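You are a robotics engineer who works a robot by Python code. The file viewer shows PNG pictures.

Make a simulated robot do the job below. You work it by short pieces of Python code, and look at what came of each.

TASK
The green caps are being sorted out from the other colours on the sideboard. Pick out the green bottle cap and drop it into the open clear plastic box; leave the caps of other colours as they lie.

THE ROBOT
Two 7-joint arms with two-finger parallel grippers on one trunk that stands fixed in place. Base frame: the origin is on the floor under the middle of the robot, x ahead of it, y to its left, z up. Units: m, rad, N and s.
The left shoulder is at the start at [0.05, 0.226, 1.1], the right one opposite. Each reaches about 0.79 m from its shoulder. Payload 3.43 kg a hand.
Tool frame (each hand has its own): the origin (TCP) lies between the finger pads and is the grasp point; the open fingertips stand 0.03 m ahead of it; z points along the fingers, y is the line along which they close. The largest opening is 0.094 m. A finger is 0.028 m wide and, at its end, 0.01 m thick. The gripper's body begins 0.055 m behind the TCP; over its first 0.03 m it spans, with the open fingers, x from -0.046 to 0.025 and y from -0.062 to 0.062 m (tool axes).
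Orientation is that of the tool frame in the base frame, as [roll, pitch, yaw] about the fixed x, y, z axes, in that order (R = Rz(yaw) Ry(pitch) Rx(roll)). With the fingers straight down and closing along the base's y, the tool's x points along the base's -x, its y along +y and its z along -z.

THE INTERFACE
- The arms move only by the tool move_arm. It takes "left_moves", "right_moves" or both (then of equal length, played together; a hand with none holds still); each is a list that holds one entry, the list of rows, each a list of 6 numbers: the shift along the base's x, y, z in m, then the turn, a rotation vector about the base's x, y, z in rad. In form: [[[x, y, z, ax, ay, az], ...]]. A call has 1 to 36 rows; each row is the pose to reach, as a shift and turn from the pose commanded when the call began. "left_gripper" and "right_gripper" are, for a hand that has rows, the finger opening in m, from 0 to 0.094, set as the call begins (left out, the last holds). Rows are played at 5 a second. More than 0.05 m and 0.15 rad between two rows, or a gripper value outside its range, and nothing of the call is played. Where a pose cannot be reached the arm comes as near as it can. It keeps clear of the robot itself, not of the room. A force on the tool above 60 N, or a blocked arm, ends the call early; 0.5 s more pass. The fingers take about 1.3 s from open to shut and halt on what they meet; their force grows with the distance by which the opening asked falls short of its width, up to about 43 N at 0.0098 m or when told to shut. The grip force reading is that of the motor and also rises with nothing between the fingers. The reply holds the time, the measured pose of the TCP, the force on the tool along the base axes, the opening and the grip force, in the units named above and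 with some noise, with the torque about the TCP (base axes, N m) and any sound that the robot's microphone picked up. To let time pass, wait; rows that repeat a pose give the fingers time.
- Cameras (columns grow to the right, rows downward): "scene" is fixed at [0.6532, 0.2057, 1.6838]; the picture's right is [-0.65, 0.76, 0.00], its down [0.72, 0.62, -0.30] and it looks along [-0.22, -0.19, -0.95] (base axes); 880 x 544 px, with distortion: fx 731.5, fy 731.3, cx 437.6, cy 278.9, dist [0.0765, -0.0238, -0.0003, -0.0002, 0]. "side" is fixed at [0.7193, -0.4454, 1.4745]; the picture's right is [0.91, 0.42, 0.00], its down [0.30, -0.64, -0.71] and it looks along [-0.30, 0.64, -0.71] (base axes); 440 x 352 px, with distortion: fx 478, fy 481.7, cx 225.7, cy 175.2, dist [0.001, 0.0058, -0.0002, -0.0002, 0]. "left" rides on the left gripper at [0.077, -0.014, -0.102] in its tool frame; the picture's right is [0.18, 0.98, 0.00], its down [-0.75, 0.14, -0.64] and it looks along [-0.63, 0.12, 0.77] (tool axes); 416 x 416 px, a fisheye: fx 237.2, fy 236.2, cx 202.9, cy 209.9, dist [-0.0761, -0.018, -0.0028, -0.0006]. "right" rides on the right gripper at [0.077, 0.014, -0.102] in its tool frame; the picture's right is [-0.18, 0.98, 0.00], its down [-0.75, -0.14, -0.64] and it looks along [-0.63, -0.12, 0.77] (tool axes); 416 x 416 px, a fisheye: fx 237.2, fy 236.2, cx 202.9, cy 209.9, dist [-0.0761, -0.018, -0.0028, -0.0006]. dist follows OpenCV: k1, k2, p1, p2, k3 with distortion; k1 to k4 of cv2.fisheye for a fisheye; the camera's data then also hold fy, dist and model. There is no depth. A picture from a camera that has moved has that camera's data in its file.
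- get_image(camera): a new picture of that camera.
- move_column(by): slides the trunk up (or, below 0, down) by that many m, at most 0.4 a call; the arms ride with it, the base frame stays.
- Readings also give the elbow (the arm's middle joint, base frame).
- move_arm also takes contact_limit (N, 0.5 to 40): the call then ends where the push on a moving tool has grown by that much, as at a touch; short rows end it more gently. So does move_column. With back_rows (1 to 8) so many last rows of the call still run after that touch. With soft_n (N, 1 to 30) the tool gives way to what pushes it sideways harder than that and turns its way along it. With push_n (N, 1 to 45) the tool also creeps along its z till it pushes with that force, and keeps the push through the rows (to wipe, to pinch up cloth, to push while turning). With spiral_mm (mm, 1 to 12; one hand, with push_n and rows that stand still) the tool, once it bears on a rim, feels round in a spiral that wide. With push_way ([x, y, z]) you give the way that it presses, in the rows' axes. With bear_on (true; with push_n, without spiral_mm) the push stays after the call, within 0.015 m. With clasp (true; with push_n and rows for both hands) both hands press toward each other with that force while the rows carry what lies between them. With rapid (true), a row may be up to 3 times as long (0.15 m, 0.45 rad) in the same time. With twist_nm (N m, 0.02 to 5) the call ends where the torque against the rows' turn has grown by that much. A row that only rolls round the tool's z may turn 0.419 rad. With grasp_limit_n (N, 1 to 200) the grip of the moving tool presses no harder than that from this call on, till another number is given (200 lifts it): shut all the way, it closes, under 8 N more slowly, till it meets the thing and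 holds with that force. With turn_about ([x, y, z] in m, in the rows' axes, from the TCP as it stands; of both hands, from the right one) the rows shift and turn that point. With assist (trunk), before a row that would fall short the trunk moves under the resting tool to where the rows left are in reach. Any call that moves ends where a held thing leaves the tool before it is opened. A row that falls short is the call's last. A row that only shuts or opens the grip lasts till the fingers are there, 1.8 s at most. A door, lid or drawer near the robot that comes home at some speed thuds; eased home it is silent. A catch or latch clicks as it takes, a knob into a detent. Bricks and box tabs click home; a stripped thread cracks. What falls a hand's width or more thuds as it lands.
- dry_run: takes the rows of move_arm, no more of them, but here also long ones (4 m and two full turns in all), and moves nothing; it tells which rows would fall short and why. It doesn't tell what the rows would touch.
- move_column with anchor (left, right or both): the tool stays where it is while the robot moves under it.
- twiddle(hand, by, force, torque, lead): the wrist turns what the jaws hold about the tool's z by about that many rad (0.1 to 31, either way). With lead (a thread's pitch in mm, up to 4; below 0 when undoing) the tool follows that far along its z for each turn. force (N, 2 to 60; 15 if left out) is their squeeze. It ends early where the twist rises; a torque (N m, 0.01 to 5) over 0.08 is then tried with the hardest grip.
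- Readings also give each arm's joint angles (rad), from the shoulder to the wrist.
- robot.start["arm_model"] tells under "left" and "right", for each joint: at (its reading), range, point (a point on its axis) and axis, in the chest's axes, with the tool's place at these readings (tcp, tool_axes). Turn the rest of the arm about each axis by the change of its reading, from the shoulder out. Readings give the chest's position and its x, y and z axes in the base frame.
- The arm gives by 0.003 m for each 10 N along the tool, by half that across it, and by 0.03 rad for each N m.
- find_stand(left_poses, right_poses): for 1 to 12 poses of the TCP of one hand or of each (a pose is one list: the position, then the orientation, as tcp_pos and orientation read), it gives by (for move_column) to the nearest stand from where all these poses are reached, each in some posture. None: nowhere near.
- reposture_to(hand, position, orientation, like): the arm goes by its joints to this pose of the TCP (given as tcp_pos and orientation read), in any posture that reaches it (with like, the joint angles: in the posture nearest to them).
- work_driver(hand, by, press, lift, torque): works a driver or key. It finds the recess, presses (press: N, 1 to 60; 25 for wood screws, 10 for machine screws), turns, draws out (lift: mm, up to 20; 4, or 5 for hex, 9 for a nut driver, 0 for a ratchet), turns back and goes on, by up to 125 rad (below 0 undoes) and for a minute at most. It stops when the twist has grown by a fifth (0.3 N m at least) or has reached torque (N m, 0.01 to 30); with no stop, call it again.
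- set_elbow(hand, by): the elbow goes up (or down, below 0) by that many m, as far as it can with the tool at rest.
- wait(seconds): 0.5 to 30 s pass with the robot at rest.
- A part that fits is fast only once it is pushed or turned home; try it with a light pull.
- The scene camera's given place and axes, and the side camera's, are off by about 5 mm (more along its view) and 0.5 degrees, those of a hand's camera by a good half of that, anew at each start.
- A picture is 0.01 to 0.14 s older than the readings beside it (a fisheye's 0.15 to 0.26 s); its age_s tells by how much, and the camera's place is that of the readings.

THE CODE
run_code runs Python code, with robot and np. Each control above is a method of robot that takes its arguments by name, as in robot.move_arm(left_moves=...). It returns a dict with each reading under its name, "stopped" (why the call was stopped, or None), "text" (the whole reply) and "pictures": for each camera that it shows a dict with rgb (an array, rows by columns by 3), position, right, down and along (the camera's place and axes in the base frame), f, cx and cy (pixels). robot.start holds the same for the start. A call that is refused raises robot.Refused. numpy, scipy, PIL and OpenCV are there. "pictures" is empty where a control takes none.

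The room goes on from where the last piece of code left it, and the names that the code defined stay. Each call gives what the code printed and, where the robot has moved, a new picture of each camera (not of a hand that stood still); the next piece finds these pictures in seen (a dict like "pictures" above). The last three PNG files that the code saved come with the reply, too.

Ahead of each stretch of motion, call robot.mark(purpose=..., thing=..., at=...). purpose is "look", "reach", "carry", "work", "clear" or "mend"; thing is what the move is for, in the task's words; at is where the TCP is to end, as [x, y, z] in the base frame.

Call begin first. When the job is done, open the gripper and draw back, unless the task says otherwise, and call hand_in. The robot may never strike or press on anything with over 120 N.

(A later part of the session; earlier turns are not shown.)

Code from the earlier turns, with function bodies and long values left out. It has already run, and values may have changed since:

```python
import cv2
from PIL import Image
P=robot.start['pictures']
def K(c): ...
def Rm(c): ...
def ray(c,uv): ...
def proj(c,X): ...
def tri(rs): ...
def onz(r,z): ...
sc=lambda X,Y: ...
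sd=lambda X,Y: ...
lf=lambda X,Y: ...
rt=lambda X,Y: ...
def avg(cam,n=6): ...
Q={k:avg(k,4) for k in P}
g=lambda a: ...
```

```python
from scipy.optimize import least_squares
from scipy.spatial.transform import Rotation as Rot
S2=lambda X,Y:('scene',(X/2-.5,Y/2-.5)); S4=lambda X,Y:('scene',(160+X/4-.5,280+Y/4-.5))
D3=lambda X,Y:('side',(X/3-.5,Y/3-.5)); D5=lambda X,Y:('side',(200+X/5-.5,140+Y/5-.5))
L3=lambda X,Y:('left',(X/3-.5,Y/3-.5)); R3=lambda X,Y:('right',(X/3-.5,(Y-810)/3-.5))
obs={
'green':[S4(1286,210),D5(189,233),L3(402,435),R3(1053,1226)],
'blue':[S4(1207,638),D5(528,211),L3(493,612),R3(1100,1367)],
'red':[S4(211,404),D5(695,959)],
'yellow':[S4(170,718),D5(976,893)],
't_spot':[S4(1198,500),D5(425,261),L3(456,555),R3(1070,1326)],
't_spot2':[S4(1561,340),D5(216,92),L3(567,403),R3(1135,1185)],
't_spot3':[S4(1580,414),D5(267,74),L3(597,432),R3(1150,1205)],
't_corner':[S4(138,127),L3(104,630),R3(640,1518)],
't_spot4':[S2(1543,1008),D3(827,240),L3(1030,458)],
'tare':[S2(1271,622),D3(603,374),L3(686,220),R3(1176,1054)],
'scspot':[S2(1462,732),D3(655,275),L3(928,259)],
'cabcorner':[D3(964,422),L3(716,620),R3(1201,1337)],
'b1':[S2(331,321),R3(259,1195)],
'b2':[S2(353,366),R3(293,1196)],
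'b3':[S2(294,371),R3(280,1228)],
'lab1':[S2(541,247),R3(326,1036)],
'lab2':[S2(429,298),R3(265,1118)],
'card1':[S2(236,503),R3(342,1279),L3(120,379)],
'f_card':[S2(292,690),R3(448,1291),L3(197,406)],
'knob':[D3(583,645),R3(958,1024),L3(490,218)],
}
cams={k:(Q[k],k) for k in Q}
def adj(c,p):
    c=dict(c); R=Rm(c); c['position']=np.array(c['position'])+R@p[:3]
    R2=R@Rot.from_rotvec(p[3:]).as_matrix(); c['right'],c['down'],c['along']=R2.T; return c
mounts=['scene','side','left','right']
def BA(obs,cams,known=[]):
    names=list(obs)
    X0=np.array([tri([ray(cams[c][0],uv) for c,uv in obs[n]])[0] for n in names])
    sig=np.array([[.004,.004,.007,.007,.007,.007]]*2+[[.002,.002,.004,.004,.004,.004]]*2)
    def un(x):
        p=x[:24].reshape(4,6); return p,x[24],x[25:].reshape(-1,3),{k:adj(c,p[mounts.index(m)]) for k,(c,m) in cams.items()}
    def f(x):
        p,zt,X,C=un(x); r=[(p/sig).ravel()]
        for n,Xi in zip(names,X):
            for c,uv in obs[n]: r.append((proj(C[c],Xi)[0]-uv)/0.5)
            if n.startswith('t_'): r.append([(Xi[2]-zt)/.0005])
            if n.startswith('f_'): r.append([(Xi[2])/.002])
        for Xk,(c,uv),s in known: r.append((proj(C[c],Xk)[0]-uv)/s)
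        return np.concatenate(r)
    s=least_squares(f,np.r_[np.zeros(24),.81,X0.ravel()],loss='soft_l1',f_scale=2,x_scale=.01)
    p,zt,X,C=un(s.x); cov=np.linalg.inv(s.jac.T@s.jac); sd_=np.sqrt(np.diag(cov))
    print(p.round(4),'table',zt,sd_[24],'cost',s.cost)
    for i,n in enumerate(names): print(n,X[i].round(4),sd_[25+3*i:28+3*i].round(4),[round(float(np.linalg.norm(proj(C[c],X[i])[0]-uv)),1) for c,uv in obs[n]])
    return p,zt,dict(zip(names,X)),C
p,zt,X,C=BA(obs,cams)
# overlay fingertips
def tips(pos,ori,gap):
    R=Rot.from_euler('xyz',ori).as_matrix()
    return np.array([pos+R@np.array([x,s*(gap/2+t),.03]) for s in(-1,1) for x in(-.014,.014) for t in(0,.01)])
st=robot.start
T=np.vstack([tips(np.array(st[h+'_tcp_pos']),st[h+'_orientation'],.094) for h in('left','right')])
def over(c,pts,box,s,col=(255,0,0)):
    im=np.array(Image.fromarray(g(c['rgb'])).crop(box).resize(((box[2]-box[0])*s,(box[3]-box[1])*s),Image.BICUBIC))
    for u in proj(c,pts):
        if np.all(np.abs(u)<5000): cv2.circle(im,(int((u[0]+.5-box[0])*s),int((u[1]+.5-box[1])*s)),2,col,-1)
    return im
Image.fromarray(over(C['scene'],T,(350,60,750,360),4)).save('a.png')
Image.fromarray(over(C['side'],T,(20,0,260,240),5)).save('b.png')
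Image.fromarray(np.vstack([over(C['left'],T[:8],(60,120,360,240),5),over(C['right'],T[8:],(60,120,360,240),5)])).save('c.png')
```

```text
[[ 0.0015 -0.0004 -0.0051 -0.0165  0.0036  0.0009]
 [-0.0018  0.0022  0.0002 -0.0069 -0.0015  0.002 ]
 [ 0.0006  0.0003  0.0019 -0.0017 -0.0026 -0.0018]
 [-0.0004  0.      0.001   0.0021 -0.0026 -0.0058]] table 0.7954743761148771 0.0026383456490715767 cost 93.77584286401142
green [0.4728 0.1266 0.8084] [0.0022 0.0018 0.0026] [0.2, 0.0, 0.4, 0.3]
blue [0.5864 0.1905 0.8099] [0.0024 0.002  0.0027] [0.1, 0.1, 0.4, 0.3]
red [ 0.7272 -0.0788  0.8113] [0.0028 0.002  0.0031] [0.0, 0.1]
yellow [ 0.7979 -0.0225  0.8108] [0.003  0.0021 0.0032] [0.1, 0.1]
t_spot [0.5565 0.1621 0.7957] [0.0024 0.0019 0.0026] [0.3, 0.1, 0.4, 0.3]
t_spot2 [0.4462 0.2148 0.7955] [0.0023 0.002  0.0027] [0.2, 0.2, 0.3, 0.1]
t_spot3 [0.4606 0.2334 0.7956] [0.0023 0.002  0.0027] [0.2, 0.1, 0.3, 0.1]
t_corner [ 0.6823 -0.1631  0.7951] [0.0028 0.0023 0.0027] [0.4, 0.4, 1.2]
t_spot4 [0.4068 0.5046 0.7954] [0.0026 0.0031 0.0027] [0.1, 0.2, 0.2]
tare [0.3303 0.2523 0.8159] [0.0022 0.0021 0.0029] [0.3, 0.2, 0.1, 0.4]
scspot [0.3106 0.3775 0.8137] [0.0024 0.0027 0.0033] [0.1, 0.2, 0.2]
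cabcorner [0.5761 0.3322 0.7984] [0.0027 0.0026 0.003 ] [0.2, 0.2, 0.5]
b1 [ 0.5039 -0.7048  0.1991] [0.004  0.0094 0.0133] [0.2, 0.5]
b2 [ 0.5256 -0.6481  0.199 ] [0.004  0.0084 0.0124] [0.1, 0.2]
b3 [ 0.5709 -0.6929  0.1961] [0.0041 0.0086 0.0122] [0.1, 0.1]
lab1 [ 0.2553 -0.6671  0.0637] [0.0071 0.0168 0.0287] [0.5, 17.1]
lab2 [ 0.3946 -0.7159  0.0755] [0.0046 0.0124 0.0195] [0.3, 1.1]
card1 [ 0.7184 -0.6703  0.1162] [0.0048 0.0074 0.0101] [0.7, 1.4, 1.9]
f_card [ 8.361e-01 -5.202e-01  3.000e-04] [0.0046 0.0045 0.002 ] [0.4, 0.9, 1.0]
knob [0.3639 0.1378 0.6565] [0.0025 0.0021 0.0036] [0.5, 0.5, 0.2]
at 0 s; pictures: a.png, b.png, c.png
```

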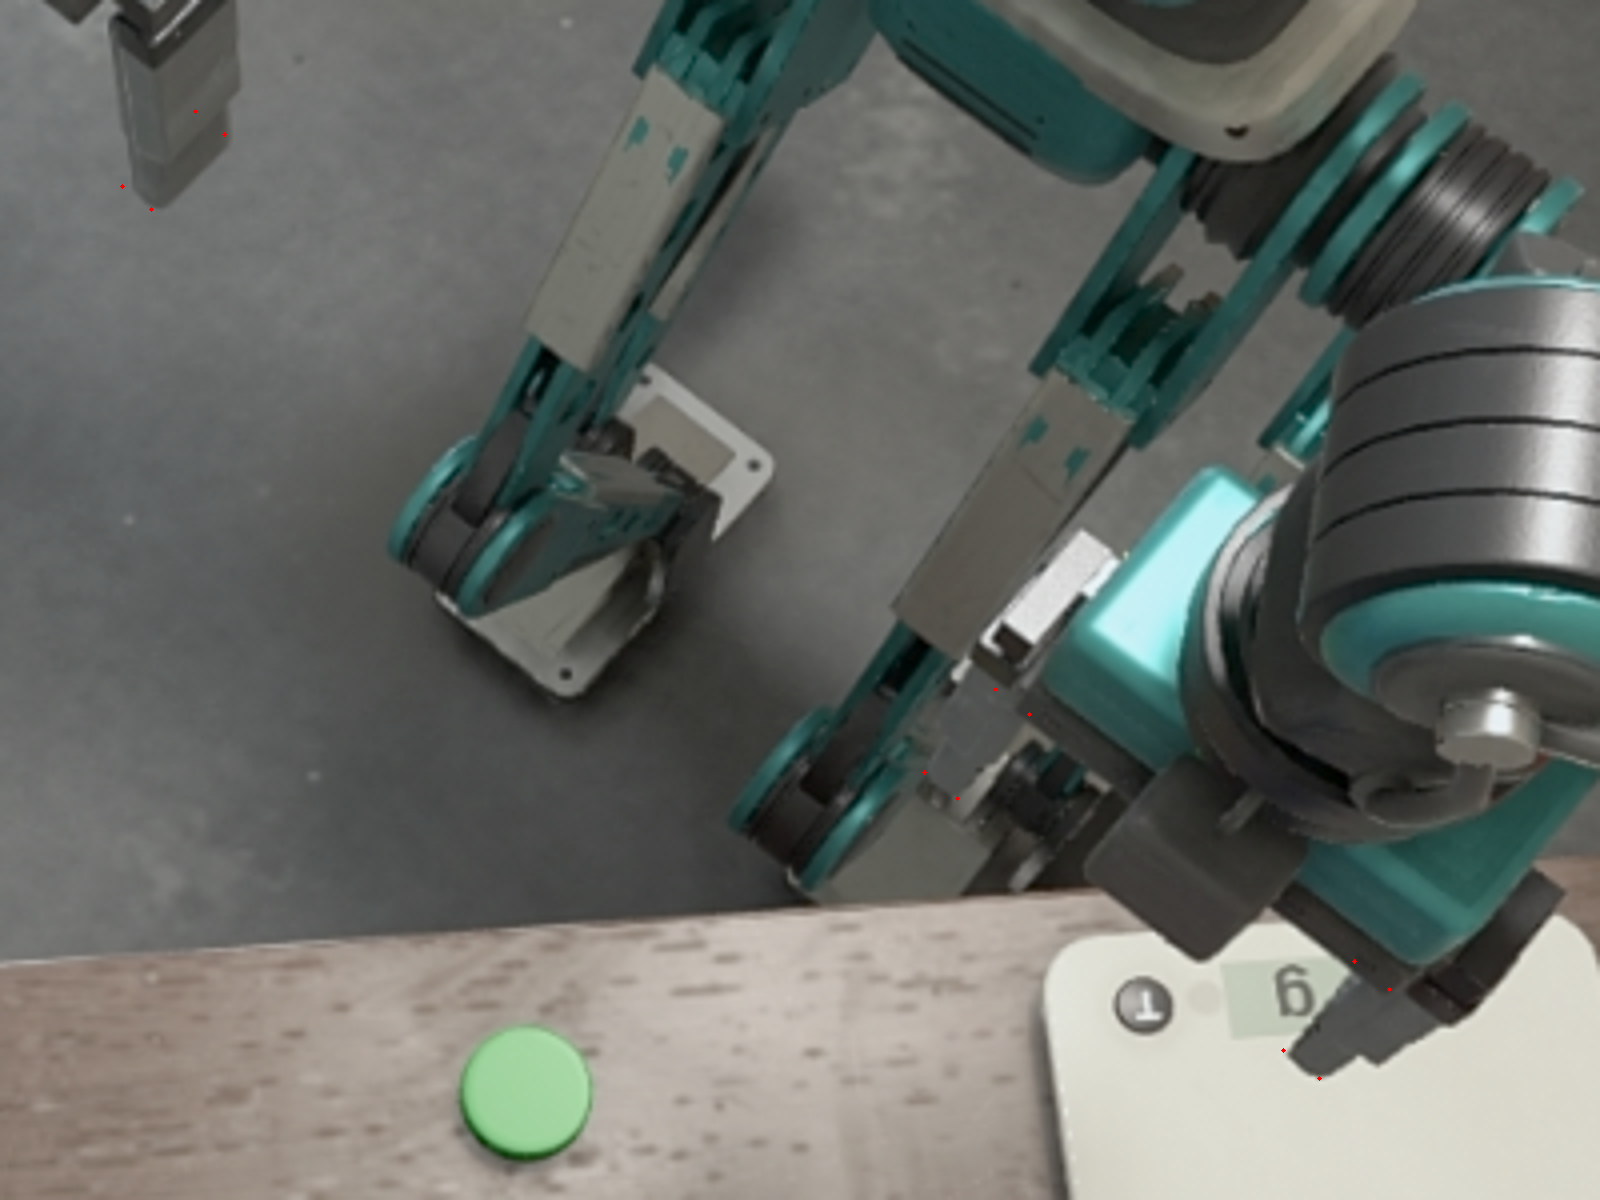

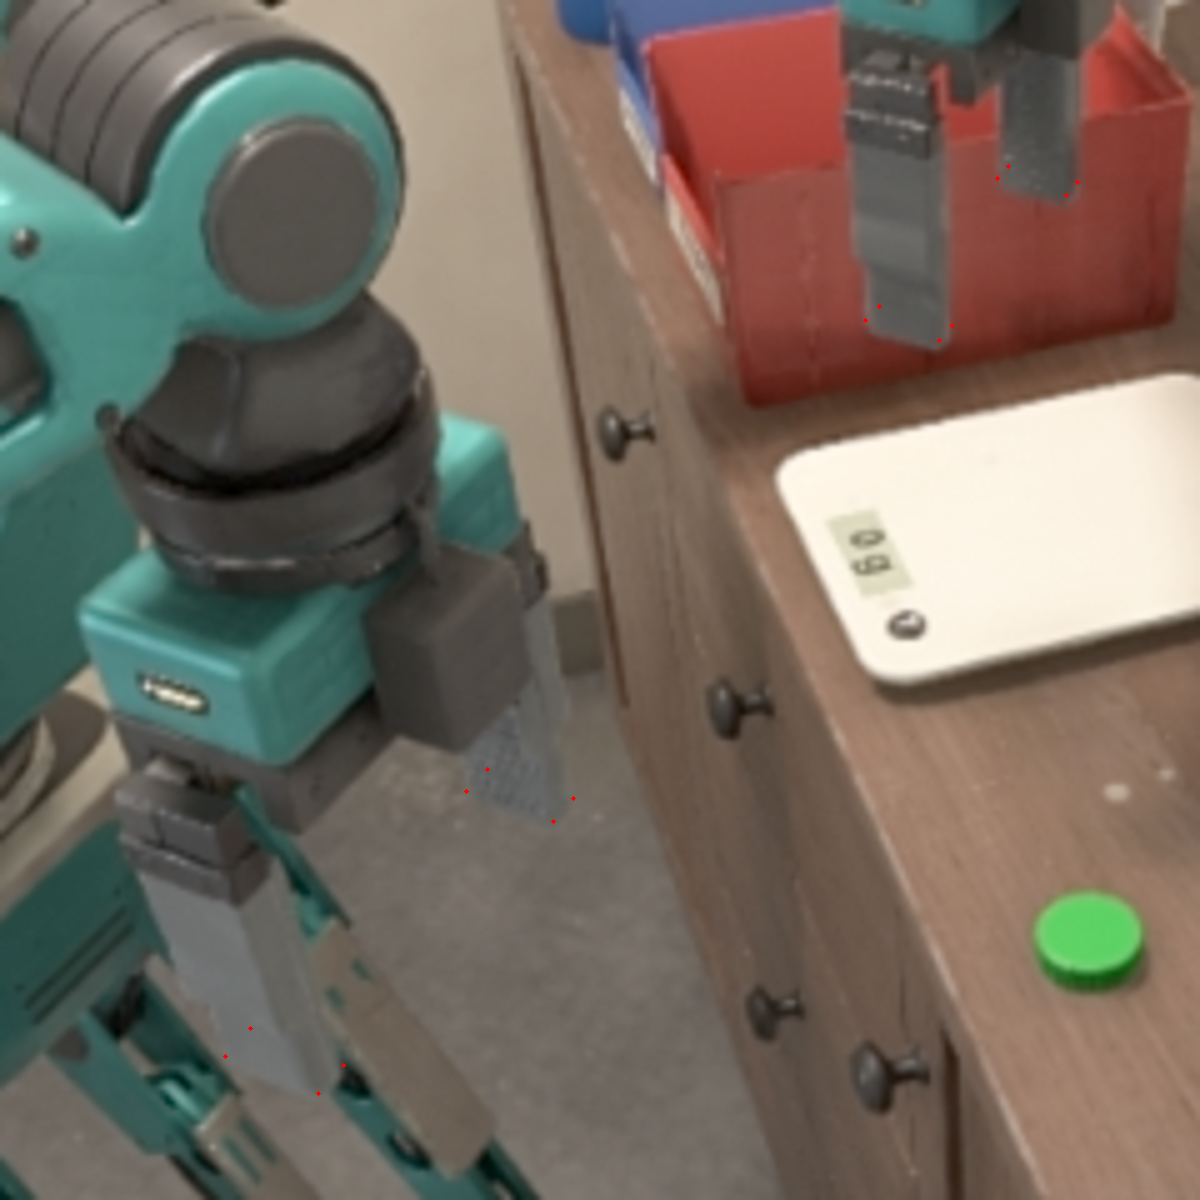

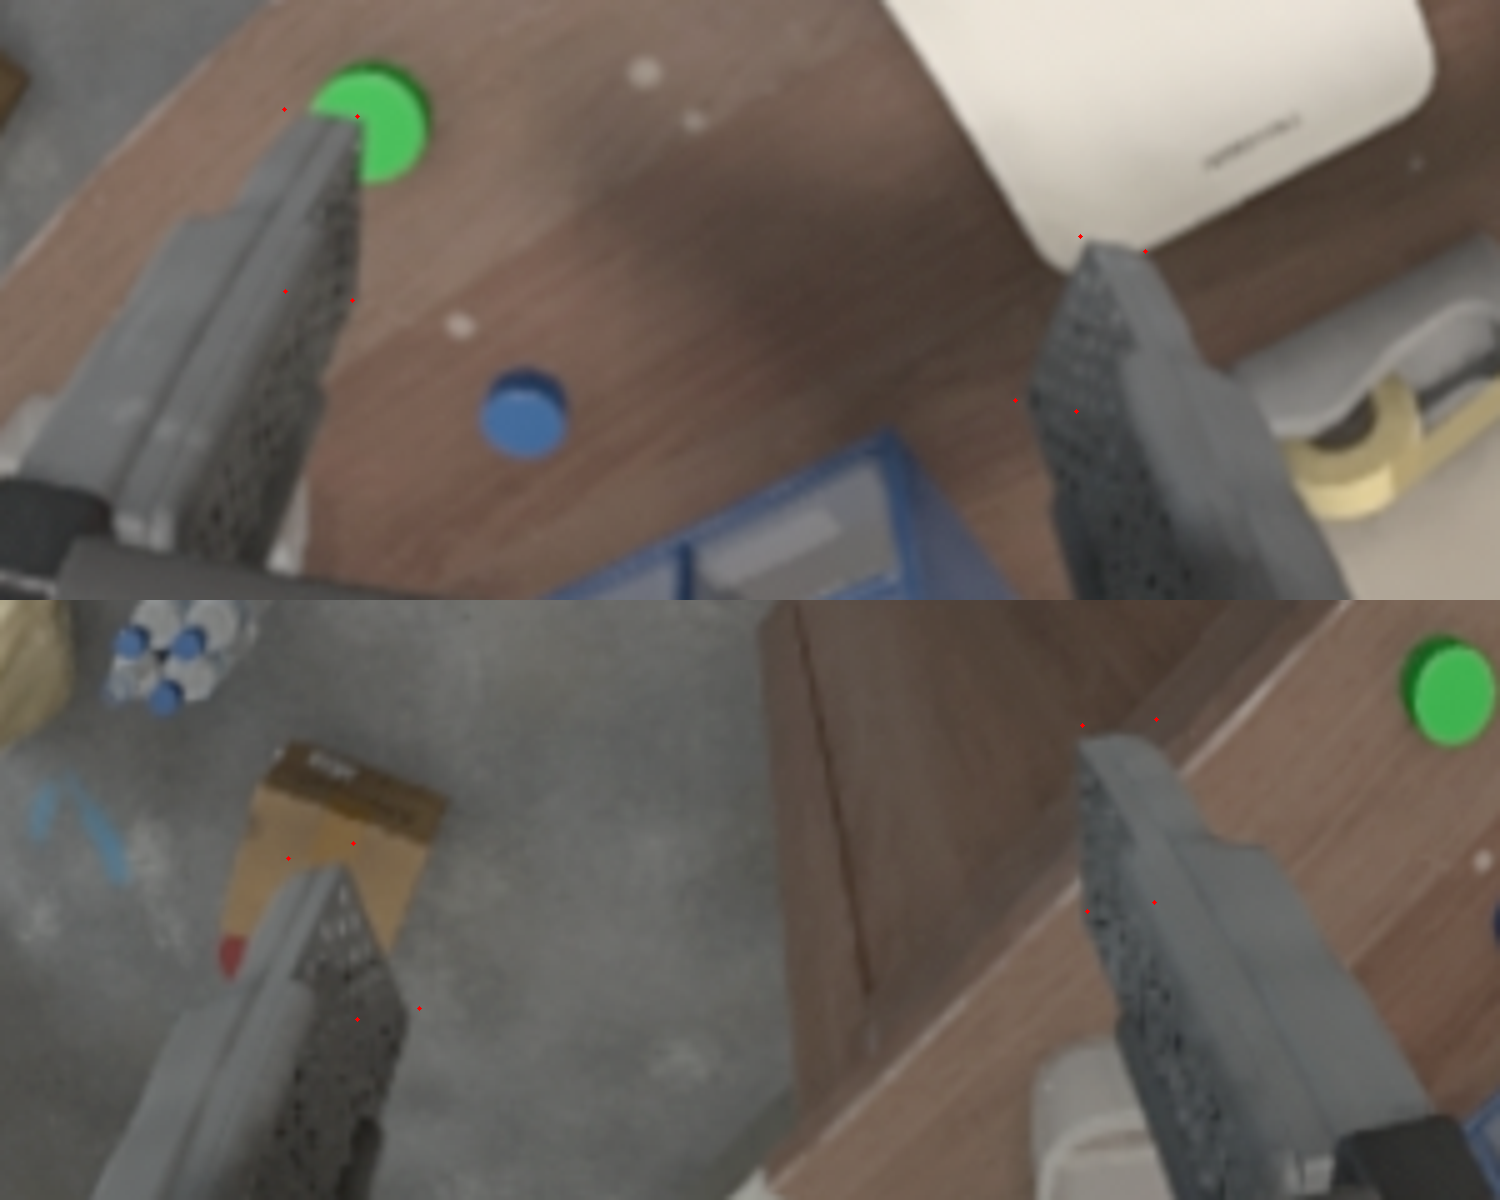

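```python
obs.pop('lab1');obs.pop('card1')
p,zt,X,C=BA(obs,cams)
rr=lambda o:ray(C[o[0]],o[1])
G=X['green']
print('cap dia',np.linalg.norm(onz(rr(S4(1220,212)),G[2])-onz(rr(S4(1353,212)),G[2])),np.linalg.norm(onz(rr(D5(135,235)),G[2])-onz(rr(D5(244,235)),G[2])))
rimS=[(530,158),(580,172),(720,308),(860,450),(889,510),(865,578),(750,690),(697,713),(640,690),(500,548),(360,400),(339,350),(360,295),(480,177)]
rimD=[(580,320),(535,335),(460,465),(386,603),(385,650),(420,690),(550,743),(610,755),(655,730),(720,590),(781,445),(770,398),(735,372),(630,330)]
for z in np.arange(.83,.875,.005):
    a=np.array([onz(rr(S4(*u)),z)[:2] for u in rimS],np.float32);b=np.array([onz(rr(D5(*u)),z)[:2] for u in rimD],np.float32)
    print(round(z,3),[np.round(np.hstack(cv2.minAreaRect(q*1000)),1) for q in(a,b)])
c0=X['cabcorner'];c1=onz(rr(D3(1315,893)),zt);print('cab',c0,c1)
o,d=rr(D3(1036,27));t=((c0-o)[:2]@d[:2])/(d[:2]@d[:2]);print('cab top',o+t*d, tri([rr(D3(1036,27)),rr(S2(1256,1044))]))
```

```text
[[ 0.0028  0.0022 -0.0064 -0.0133  0.0018  0.001 ]
 [-0.0017  0.002  -0.0007 -0.0071 -0.0015  0.0018]
 [-0.0001  0.      0.0018 -0.0029 -0.0014 -0.0013]
 [-0.0004 -0.0001  0.0001  0.0017 -0.004  -0.0046]] table 0.7957424508075135 0.0026071763695983668 cost 15.92197637586182
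green [0.4729 0.1264 0.8086] [0.0022 0.0018 0.0026] [0.3, 0.0, 0.5, 0.2]
blue [0.5867 0.1904 0.8101] [0.0024 0.002  0.0026] [0.1, 0.1, 0.4, 0.3]
red [ 0.7276 -0.0791  0.8118] [0.0028 0.0021 0.0031] [0.0, 0.0]
yellow [ 0.7983 -0.0227  0.8112] [0.003  0.0021 0.0031] [0.1, 0.1]
t_spot [0.5566 0.1619 0.796 ] [0.0024 0.0019 0.0026] [0.3, 0.1, 0.3, 0.3]
t_spot2 [0.4463 0.2146 0.7958] [0.0023 0.002  0.0026] [0.2, 0.2, 0.3, 0.0]
t_spot3 [0.4607 0.2333 0.7959] [0.0023 0.002  0.0026] [0.3, 0.1, 0.3, 0.2]
t_corner [ 0.6826 -0.1638  0.7953] [0.0028 0.0023 0.0026] [0.4, 0.5, 1.4]
t_spot4 [0.407  0.5043 0.7957] [0.0025 0.0031 0.0027] [0.1, 0.1, 0.3]
tare [0.3304 0.2521 0.8163] [0.0022 0.0021 0.0029] [0.2, 0.2, 0.1, 0.4]
scspot [0.3107 0.3773 0.814 ] [0.0024 0.0027 0.0032] [0.1, 0.2, 0.2]
cabcorner [0.5763 0.3322 0.7987] [0.0027 0.0026 0.003 ] [0.2, 0.2, 0.5]
b1 [ 0.5031 -0.7105  0.1963] [0.004  0.0095 0.0134] [0.0, 0.0]
b2 [ 0.525  -0.6527  0.1975] [0.004  0.0086 0.0128] [0.1, 0.3]
b3 [ 0.5705 -0.698   0.1941] [0.0041 0.0089 0.0125] [0.1, 0.3]
lab2 [ 0.393  -0.7228  0.0715] [0.0046 0.0122 0.0192] [0.2, 0.4]
f_card [ 8.360e-01 -5.235e-01  4.000e-04] [0.0046 0.0045 0.002 ] [0.2, 0.7, 0.3]
knob [0.364  0.1378 0.6565] [0.0025 0.0021 0.0035] [0.4, 0.4, 0.1]
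cap dia 0.040821651524838076 0.041550232543367094
0.83 [array([655.5,  20.4, 167.3,  92. ,  86.1]), array([654. ,  45.1, 170.7,  93.5,  87.2])]
0.835 [array([655.5,  21.5, 166.3,  91.5,  86.1]), array([654.5,  41.3, 169.4,  92.8,  87.2])]
0.84 [array([655.5,  22.6, 165.3,  91. ,  86.1]), array([655. ,  37.5, 168.1,  92. ,  87.2])]
0.845 [array([655.5,  23.7, 164.4,  90.4,  86.1]), array([655.5,  33.7, 166.7,  91.3,  87.2])]
0.85 [array([655.5,  24.8, 163.4,  89.9,  86.1]), array([656. ,  29.8, 165.4,  90.6,  87.2])]
0.855 [array([655.5,  25.9, 162.4,  89.4,  86.1]), array([656.5,  26. , 164.1,  89.9,  87.2])]
0.86 [array([655.5,  27. , 161.4,  88.8,  86.1]), array([657. ,  22.2, 162.8,  89.1,  87.2])]
0.865 [array([655.5,  28.1, 160.5,  88.3,  86.1]), array([657.5,  18.3, 161.4,  88.4,  87.2])]
0.87 [array([655.4,  29.2, 159.5,  87.7,  86.1]), array([658. ,  14.5, 160.1,  87.7,  87.2])]
0.875 [array([655.4,  30.4, 158.5,  87.2,  86.1]), array([658.5,  10.7, 158.8,  87. ,  87.2])]
cab [0.57630724 0.33215087 0.79874158] [0.8552304  0.05246163 0.79574245]
cab top [0.57576334 0.3320513  1.09188137] (array([0.5737, 0.3331, 1.0914]), [0.0019, 0.0019])
at 0 s; pictures: none, as the robot has not moved
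```

```python
p0=np.array(st['left_tcp_pos'])
for deg in (0,10,15,20,25):
    a=np.radians(deg); zax=np.array([np.sin(a),0,-np.cos(a)])
    capc=np.array([.658,.04,.818]); tcp=capc-.024*zax
    rows=[[*(np.array([.473,.1264,.828])-p0),0,0,0],[*(np.array([.5,.11,.92])-p0),0,-a/4,0],[*(tcp+[-.01,0,.08]-p0),0,-a,0],[*(tcp-p0),0,-a,0]]
    print(deg,tcp.round(3),robot.dry_run(left_moves=[np.array(rows).tolist()])['text'])
```

```text
0 [0.658 0.04  0.842] left hand would fall short: row 3, 4 (row 3: the arm is stretched; short by 0.027 m and 0.0 rad; no clear posture reaches the last pose from here; it does with the tool turned by [0.0, -0.524, 0.0] rad about the base axes; with assist the robot looks for a place from which the rows are in reach)
10 [0.654 0.04  0.842] left hand would fall short: row 4 (row 4: the arm is stretched; short by 0.01 m and 0.0 rad; the last pose is in reach with the trunk moved by -0.05 m; with assist the robot looks for a place from which the rows are in reach)
15 [0.652 0.04  0.841] every row is in reach
20 [0.65  0.04  0.841] every row is in reach
25 [0.648 0.04  0.84 ] every row is in reach
at 0 s; pictures: scene, side
```

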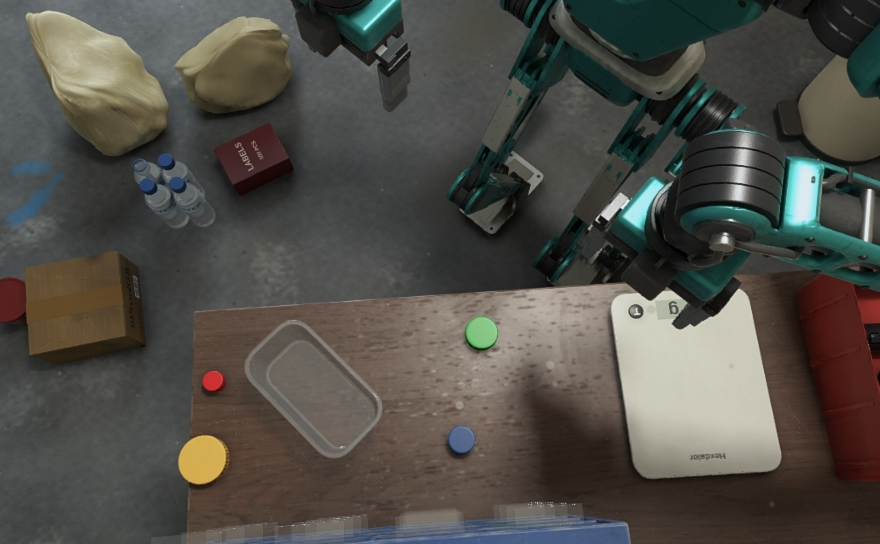

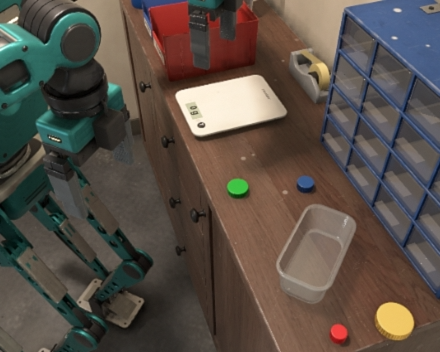

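```python
from math import comb
def bez(pts,n):
    pts=np.array(pts,float);m=len(pts)-1;t=np.linspace(0,1,400)
    B=sum(comb(m,i)*((1-t)**(m-i)*t**i)[:,None]*pts[i] for i in range(m+1))
    s=np.r_[0,np.cumsum(np.linalg.norm(np.diff(B[:,:3],axis=0),axis=1))];s/=s[-1]
    u=np.arange(1,n+1)/n;u=3*u**2-2*u**3
    return np.array([np.interp(u,s,B[:,k]) for k in range(B.shape[1])]).T
pre=np.array([.473,.1264,.868])
path=bez([p0,pre+[0,0,.09],pre],10)
rows=np.c_[path-p0,np.zeros((10,3))]
robot.mark(purpose='reach',thing='green bottle cap',at=pre.tolist())
r=robot.move_arm(left_moves=[rows.tolist()],left_gripper=.066)
print(r['text']); cmd=pre.copy()
```

```text
clock: 2.5
left_tcp_pos: [0.4735, 0.1275, 0.8673]
left_orientation: [-3.141, -0.001, -3.141]
left_contact_force: [-0.1, -0.8, 0.0]
left_wrist_torque: [-0.03, 0.02, 0.0]
left_finger_gap: 0.0658
left_finger_force: 0.1
left_joint angles: [1.517, 0.578, -1.634, 1.642, 1.52, -1.48, 1.068]
left_elbow: [0.3183, 0.3734, 1.0872]
right_tcp_pos: [0.3892, -0.1285, 1.0519]
right_orientation: [-3.141, -0.001, -3.141]
right_contact_force: [0.0, 0.0, -0.2]
right_wrist_torque: [0.01, -0.01, 0.0]
right_finger_gap: 0.0942
right_finger_force: 0.1
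right_joint angles: [1.986, 0.67, -1.593, 1.901, -1.187, 1.686, -1.894]
right_elbow: [0.2809, -0.3988, 1.1998]
left joints allow a turn about the tool's z of: [4.014, -1.92]
trunk travel left (down, up): [-0.128, 0.139]
chest position: [-0.0003, -0.0004, 1.1]
chest axes: [[1.0, 0.0, 0.0], [0.0, 1.0, 0.0], [0.0, 0.0, 1.0]]
at 3 s; pictures: scene, left, side
```

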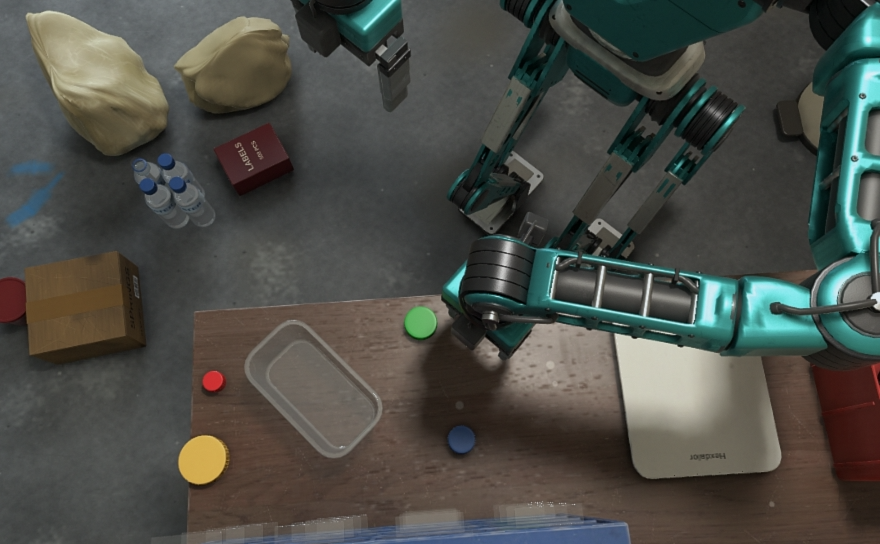

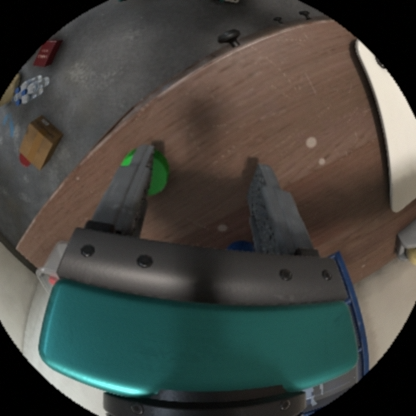

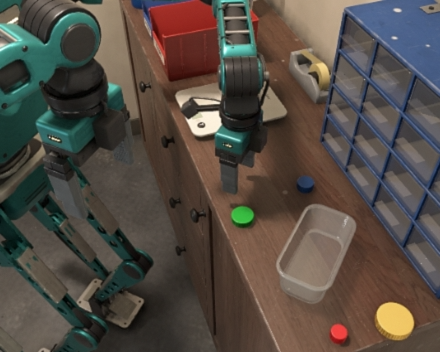

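```python
def gcen(c):
    a=c['rgb'].astype(int);m=((a[...,1]-a[...,0]>45)&(a[...,1]-a[...,2]>45)).astype(np.uint8)
    n,l,s,ce=cv2.connectedComponentsWithStats(m);i=1+np.argmax(s[1:,4]);return ce[i].round(2),s[i,4]
print(gcen(seen['scene']),gcen(seen['side']))
Q2={k:avg(k,4) for k in P}
print(gcen(Q2['scene']),gcen(Q2['side']))
Image.fromarray(Q2['scene']['rgb']).crop((160,280,560,544)).resize((1600,1056),Image.BICUBIC).save('a.png')
Image.fromarray(Q2['side']['rgb']).crop((200,140,440,352)).resize((1200,1060),Image.BICUBIC).save('b.png')
Image.fromarray(g(np.vstack([Q2['left']['rgb'][:270],Q2['right']['rgb'][:270]]))).resize((1248,1620),Image.BICUBIC).save('c.png')
```

```text
(array([419.93, 322.19]), np.int32(798)) (array([242.03, 215.35]), np.int32(347))
(array([411.76, 320.56]), np.int32(802)) (array([243.2 , 222.41]), np.int32(368))
at 3 s; pictures: a.png, b.png, c.png
```

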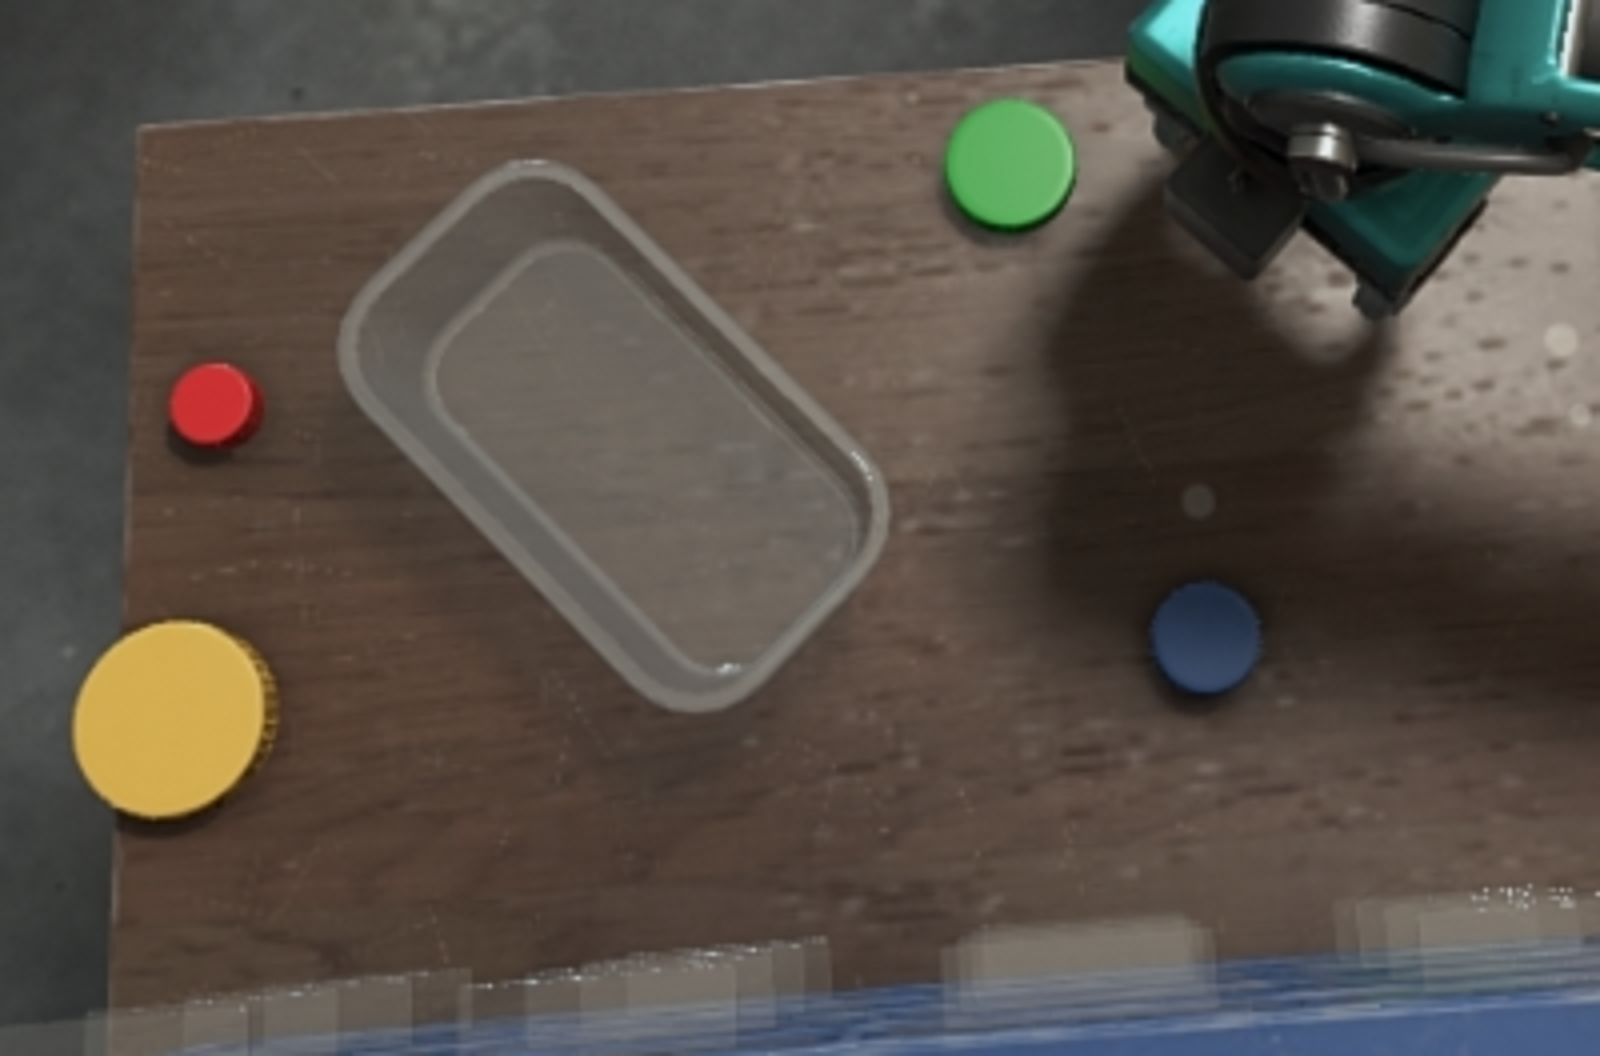

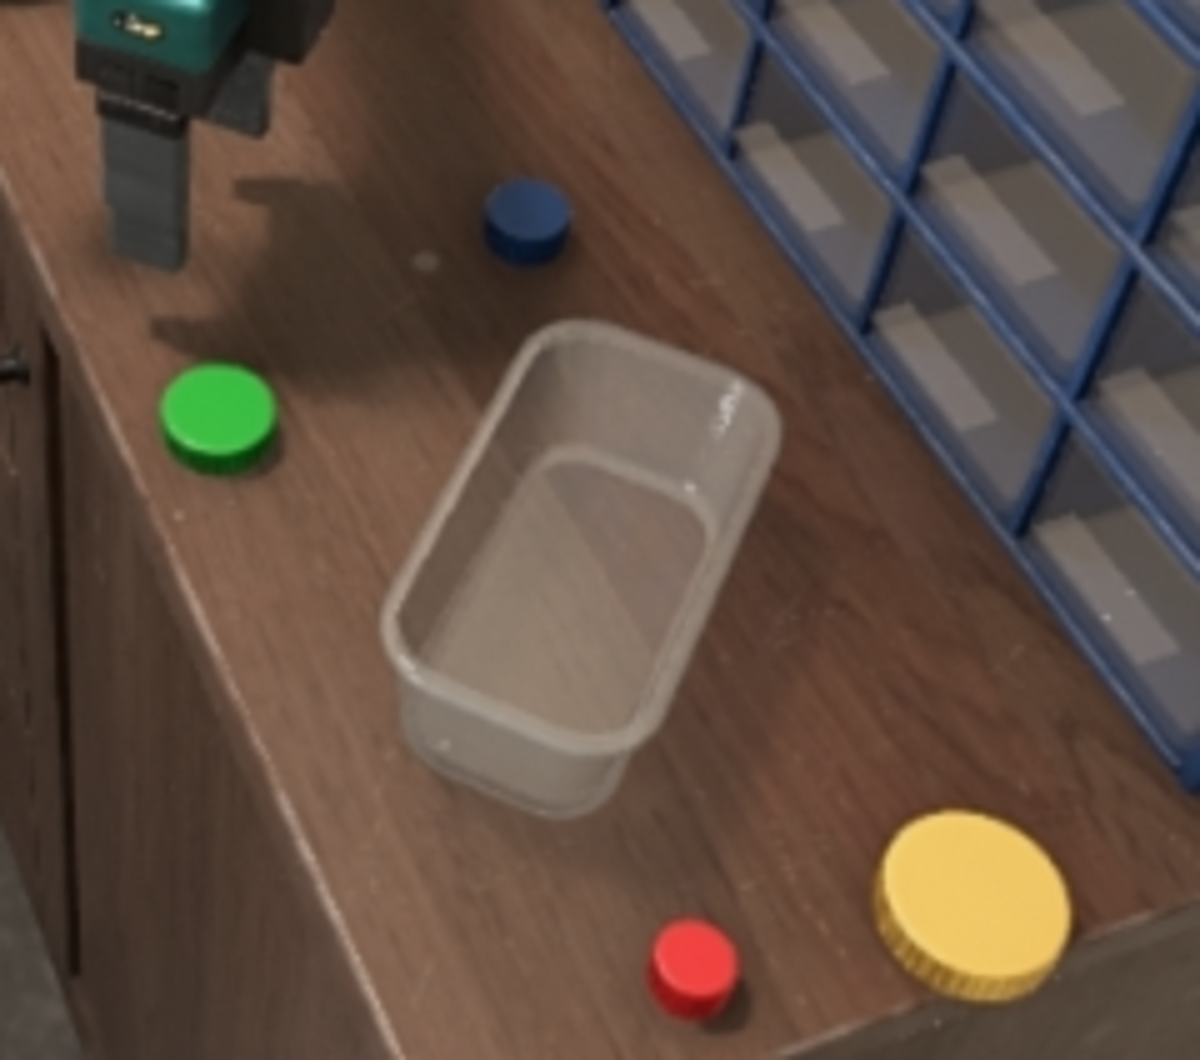

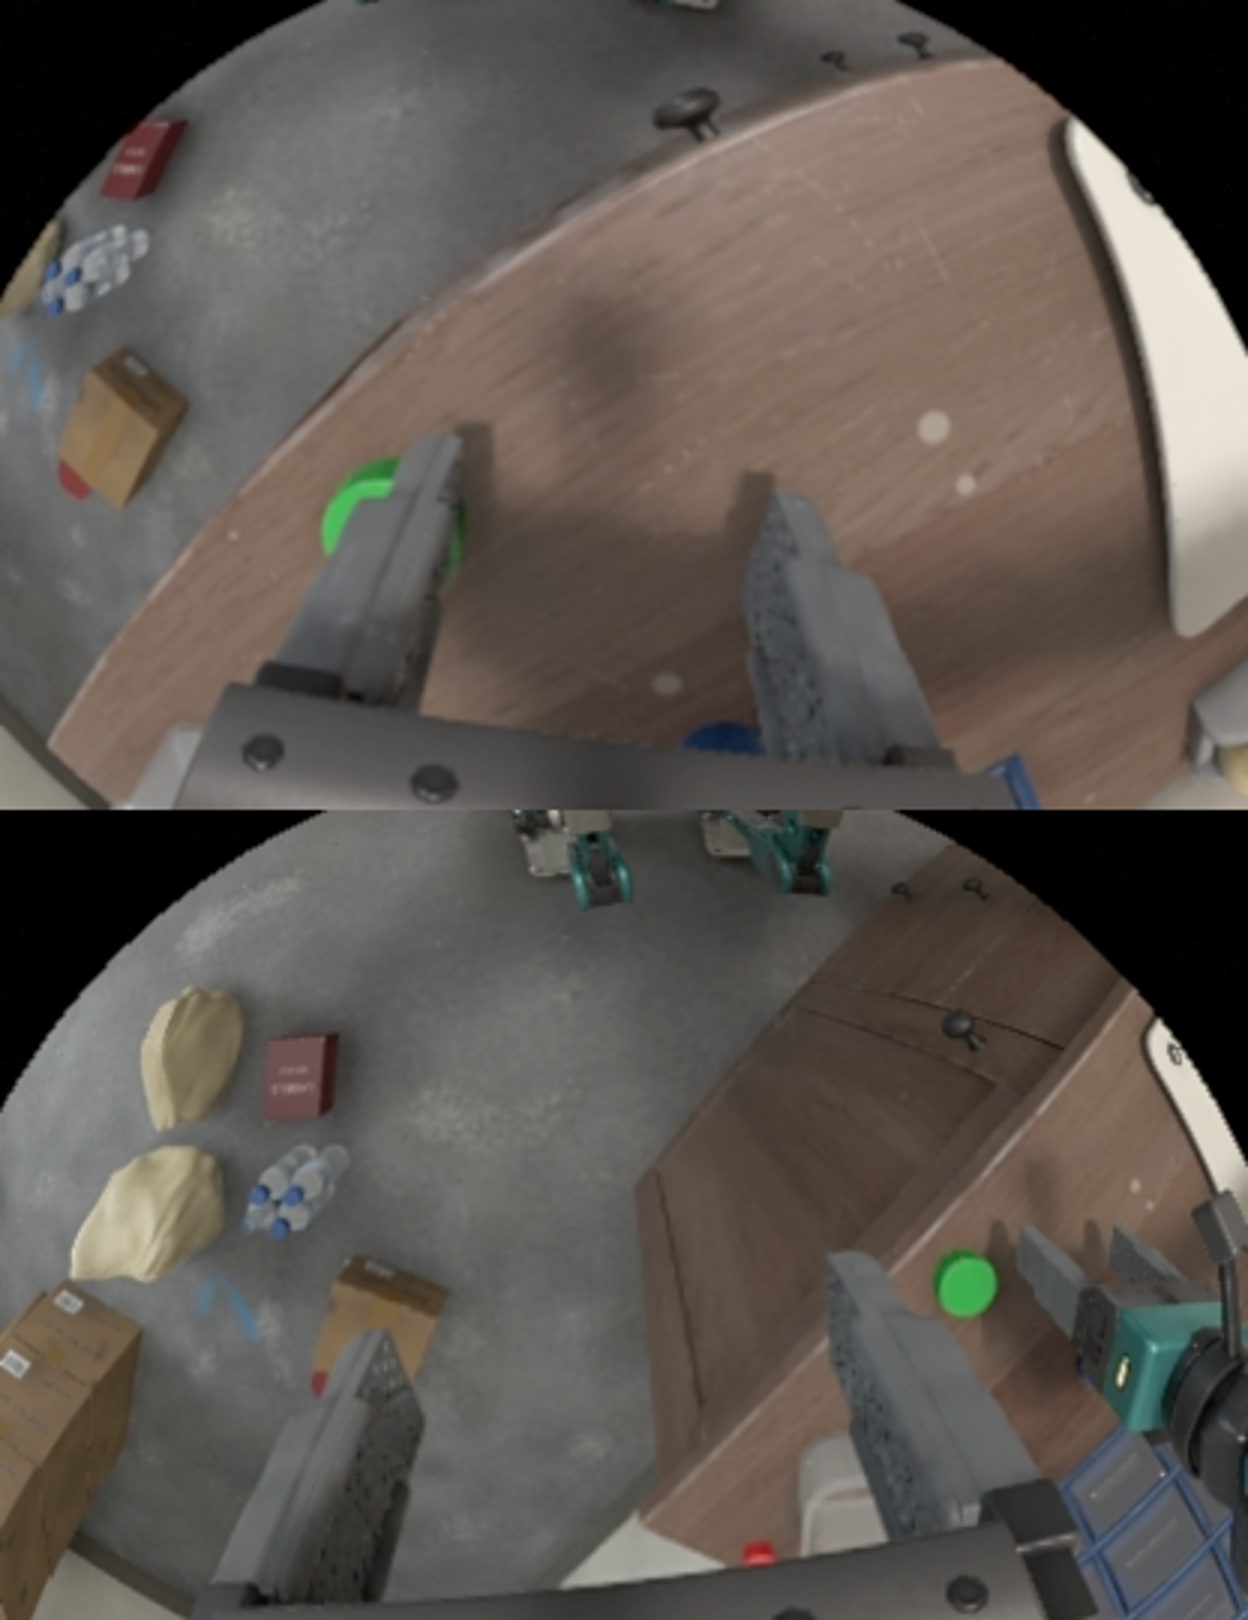

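```python
for i in range(3):
    q=robot.get_image(camera='scene');print(q.get('clock'),gcen(q['pictures']['scene']))
print(q['text'])
cams['left2']=(Q2['left'],'left')
M3=lambda X,Y:('left2',(X/3-.5,Y/3-.5))
obs['t_spot'].append(M3(667,684));obs['t_spot2'].append(M3(933,427));obs['t_spot3'].append(M3(965,485));obs['t_corner'].append(M3(48,746))
obs['t_s5']=[S4(912,98),D5(179,515),M3(234,535)]
obs['b1'].append(M3(52,273));obs['b2'].append(M3(72,277));obs['b3'].append(M3(55,305))
obs['green2']=[S4(1009,162),D5(218,407),R3(968,1287)]
p,zt,X,C=BA(obs,cams)
T=tips(np.array(r['left_tcp_pos']),r['left_orientation'],.066)
Cs=dict(C['side']);Cs['rgb']=Q2['side']['rgb'];Cr=dict(C['right']);Cr['rgb']=Q2['right']['rgb']
Image.fromarray(np.hstack([over(Cs,T,(200,140,300,240),8),over(Cr,T,(300,100,400,200),8)])).save('a.png')
```

```text
None (array([411.74, 320.59]), np.int32(801))
None (array([411.78, 320.56]), np.int32(802))
None (array([411.77, 320.57]), np.int32(803))
taken
[[ 0.0047  0.0004 -0.0079 -0.0191 -0.0017 -0.0001]
 [-0.001   0.0015 -0.0027 -0.0081  0.0013 -0.0023]
 [ 0.001  -0.0015  0.0025 -0.0131 -0.0016 -0.0015]
 [-0.0011  0.0018  0.0022 -0.0011 -0.0003 -0.0043]] table 0.7959116460860827 0.0022037614741522754 cost 46.358280759035466
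green [0.4762 0.1278 0.8079] [0.0022 0.0018 0.0023] [0.2, 0.1, 0.5, 0.6]
blue [0.5901 0.1919 0.8104] [0.0023 0.0019 0.0023] [0.3, 0.1, 0.4, 0.0]
red [ 0.7318 -0.0777  0.8118] [0.0023 0.0018 0.0027] [0.0, 0.0]
yellow [ 0.8026 -0.021   0.8116] [0.0024 0.0019 0.0028] [0.1, 0.1]
t_spot [0.5603 0.1634 0.7963] [0.0022 0.0018 0.0022] [0.4, 0.2, 0.1, 0.4, 0.3]
t_spot2 [0.4497 0.2159 0.7958] [0.0022 0.0019 0.0022] [0.4, 0.3, 0.2, 0.2, 0.2]
t_spot3 [0.4641 0.2346 0.7959] [0.0022 0.0019 0.0022] [0.4, 0.1, 0.2, 0.1, 0.4]
t_corner [ 0.687  -0.1627  0.7957] [0.0023 0.0019 0.0022] [0.4, 0.6, 1.4, 0.5]
t_spot4 [0.4097 0.5059 0.7958] [0.0026 0.0025 0.0023] [0.1, 0.1, 0.3]
tare [0.3332 0.2534 0.8153] [0.0023 0.002  0.0025] [0.4, 0.2, 0.3, 0.4]
scspot [0.3134 0.3787 0.8131] [0.0025 0.0023 0.0029] [0.1, 0.3, 0.3]
cabcorner [0.5797 0.3339 0.7992] [0.0025 0.0023 0.0026] [0.3, 0.2, 0.5]
b1 [ 0.512  -0.7114  0.1904] [0.0033 0.007  0.0081] [0.1, 0.2, 0.4]
b2 [ 0.5335 -0.6568  0.1857] [0.0033 0.0065 0.008 ] [0.2, 0.3, 0.4]
b3 [ 0.5791 -0.7035  0.1808] [0.0034 0.0067 0.0078] [0.1, 0.4, 0.3]
lab2 [ 0.4013 -0.7269  0.0591] [0.0039 0.0112 0.0172] [0.2, 0.5]
f_card [ 8.462e-01 -5.211e-01  3.000e-04] [0.0038 0.004  0.002 ] [0.2, 0.3, 0.5]
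knob [0.3679 0.1393 0.655 ] [0.0024 0.0021 0.003 ] [0.4, 0.6, 0.0]
t_s5 [0.5234 0.0142 0.796 ] [0.0021 0.0017 0.0022] [0.2, 0.0, 0.2]
green2 [0.5198 0.0544 0.8088] [0.0022 0.0018 0.0026] [1.1, 0.3, 4.7]
at 3 s; pictures: a.png
```

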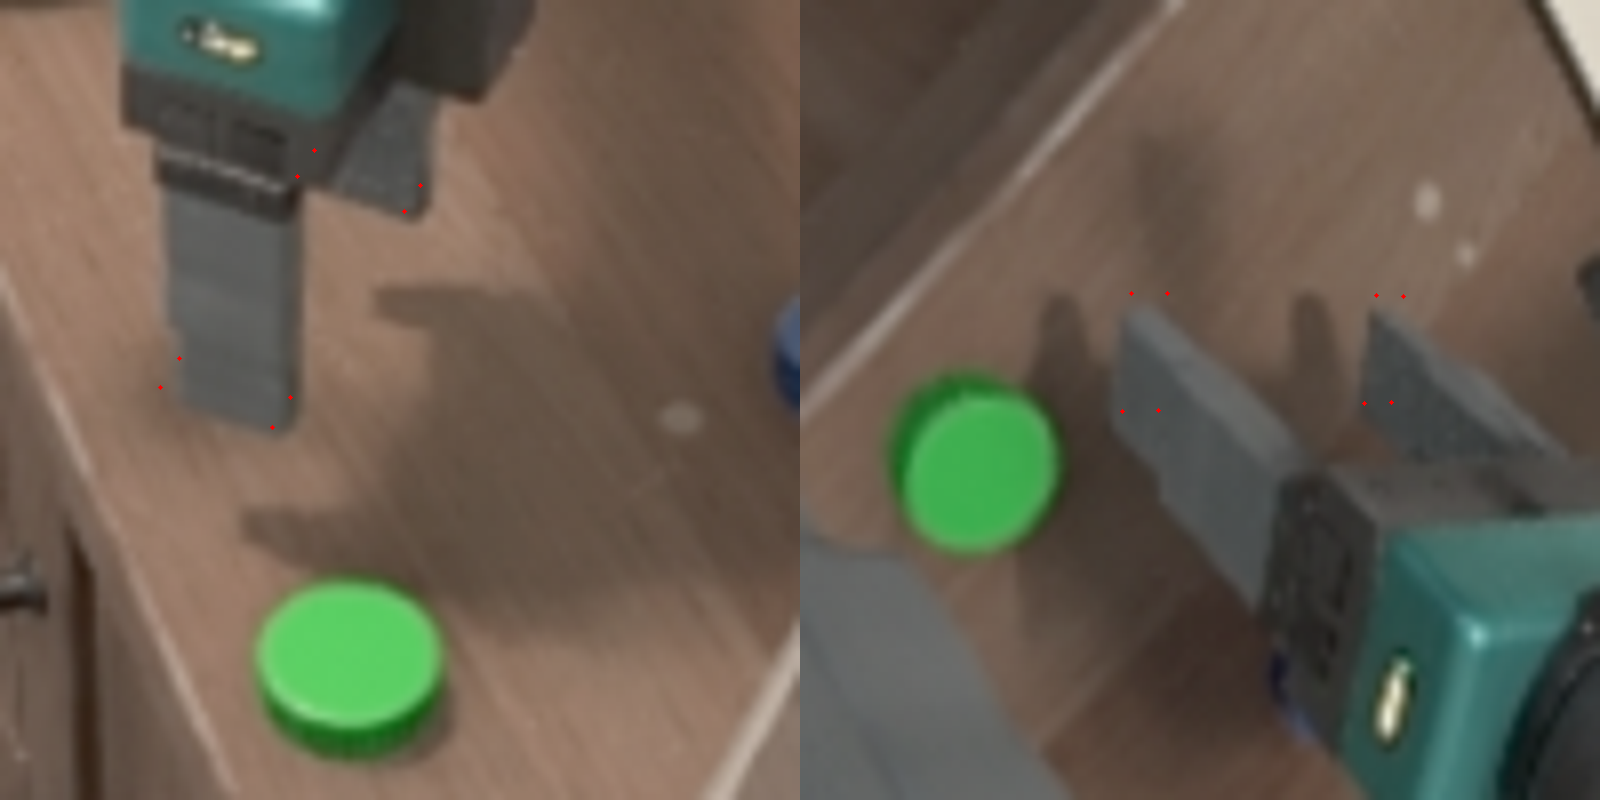

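```python
r=robot.wait(seconds=1.0);print(r['text'])
Q2={k:avg(k,4) for k in P}
print(gcen(Q2['scene']),gcen(Q2['side']),[Q2[k]['age_s'] for k in Q2])
Image.fromarray(Q2['scene']['rgb']).crop((160,280,560,544)).resize((1600,1056),Image.BICUBIC).save('a.png')
Image.fromarray(Q2['side']['rgb']).crop((200,140,440,352)).resize((1200,1060),Image.BICUBIC).save('b.png')
Image.fromarray(g(np.vstack([Q2['left']['rgb'][:270],Q2['right']['rgb'][:270]]))).resize((1248,1620),Image.BICUBIC).save('c.png')
```

```text
clock: 3.9
left_tcp_pos: [0.4735, 0.1275, 0.8673]
left_orientation: [-3.141, -0.001, -3.141]
left_contact_force: [-0.8, 0.8, -0.6]
left_mean force: [-0.15, 0.06, 0.14]
left_wrist_torque: [-0.01, 0.03, 0.03]
left_finger_gap: 0.0658
left_finger_force: 0.0
left_joint angles: [1.517, 0.578, -1.634, 1.642, 1.52, -1.48, 1.068]
left_elbow: [0.3183, 0.3734, 1.0872]
right_tcp_pos: [0.3892, -0.1285, 1.0518]
right_orientation: [-3.141, -0.001, -3.141]
right_contact_force: [-0.4, -0.7, -0.2]
right_mean force: [-0.06, 0.2, -0.24]
right_wrist_torque: [-0.01, -0.03, 0.0]
right_finger_gap: 0.0942
right_finger_force: 0.0
right_joint angles: [1.986, 0.67, -1.593, 1.901, -1.185, 1.686, -1.894]
right_elbow: [0.2809, -0.3988, 1.1998]
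trunk travel left (down, up): [-0.128, 0.139]
chest position: [-0.0003, -0.0004, 1.1]
chest axes: [[1.0, 0.0, 0.0], [0.0, 1.0, 0.0], [0.0, 0.0, 1.0]]
(array([411.78, 320.56]), np.int32(806)) (array([243.  , 222.54]), np.int32(373)) [0.077, 0.187, 0.227, 0.099]
at 4 s; pictures: scene, side, a.png, b.png, c.png
```

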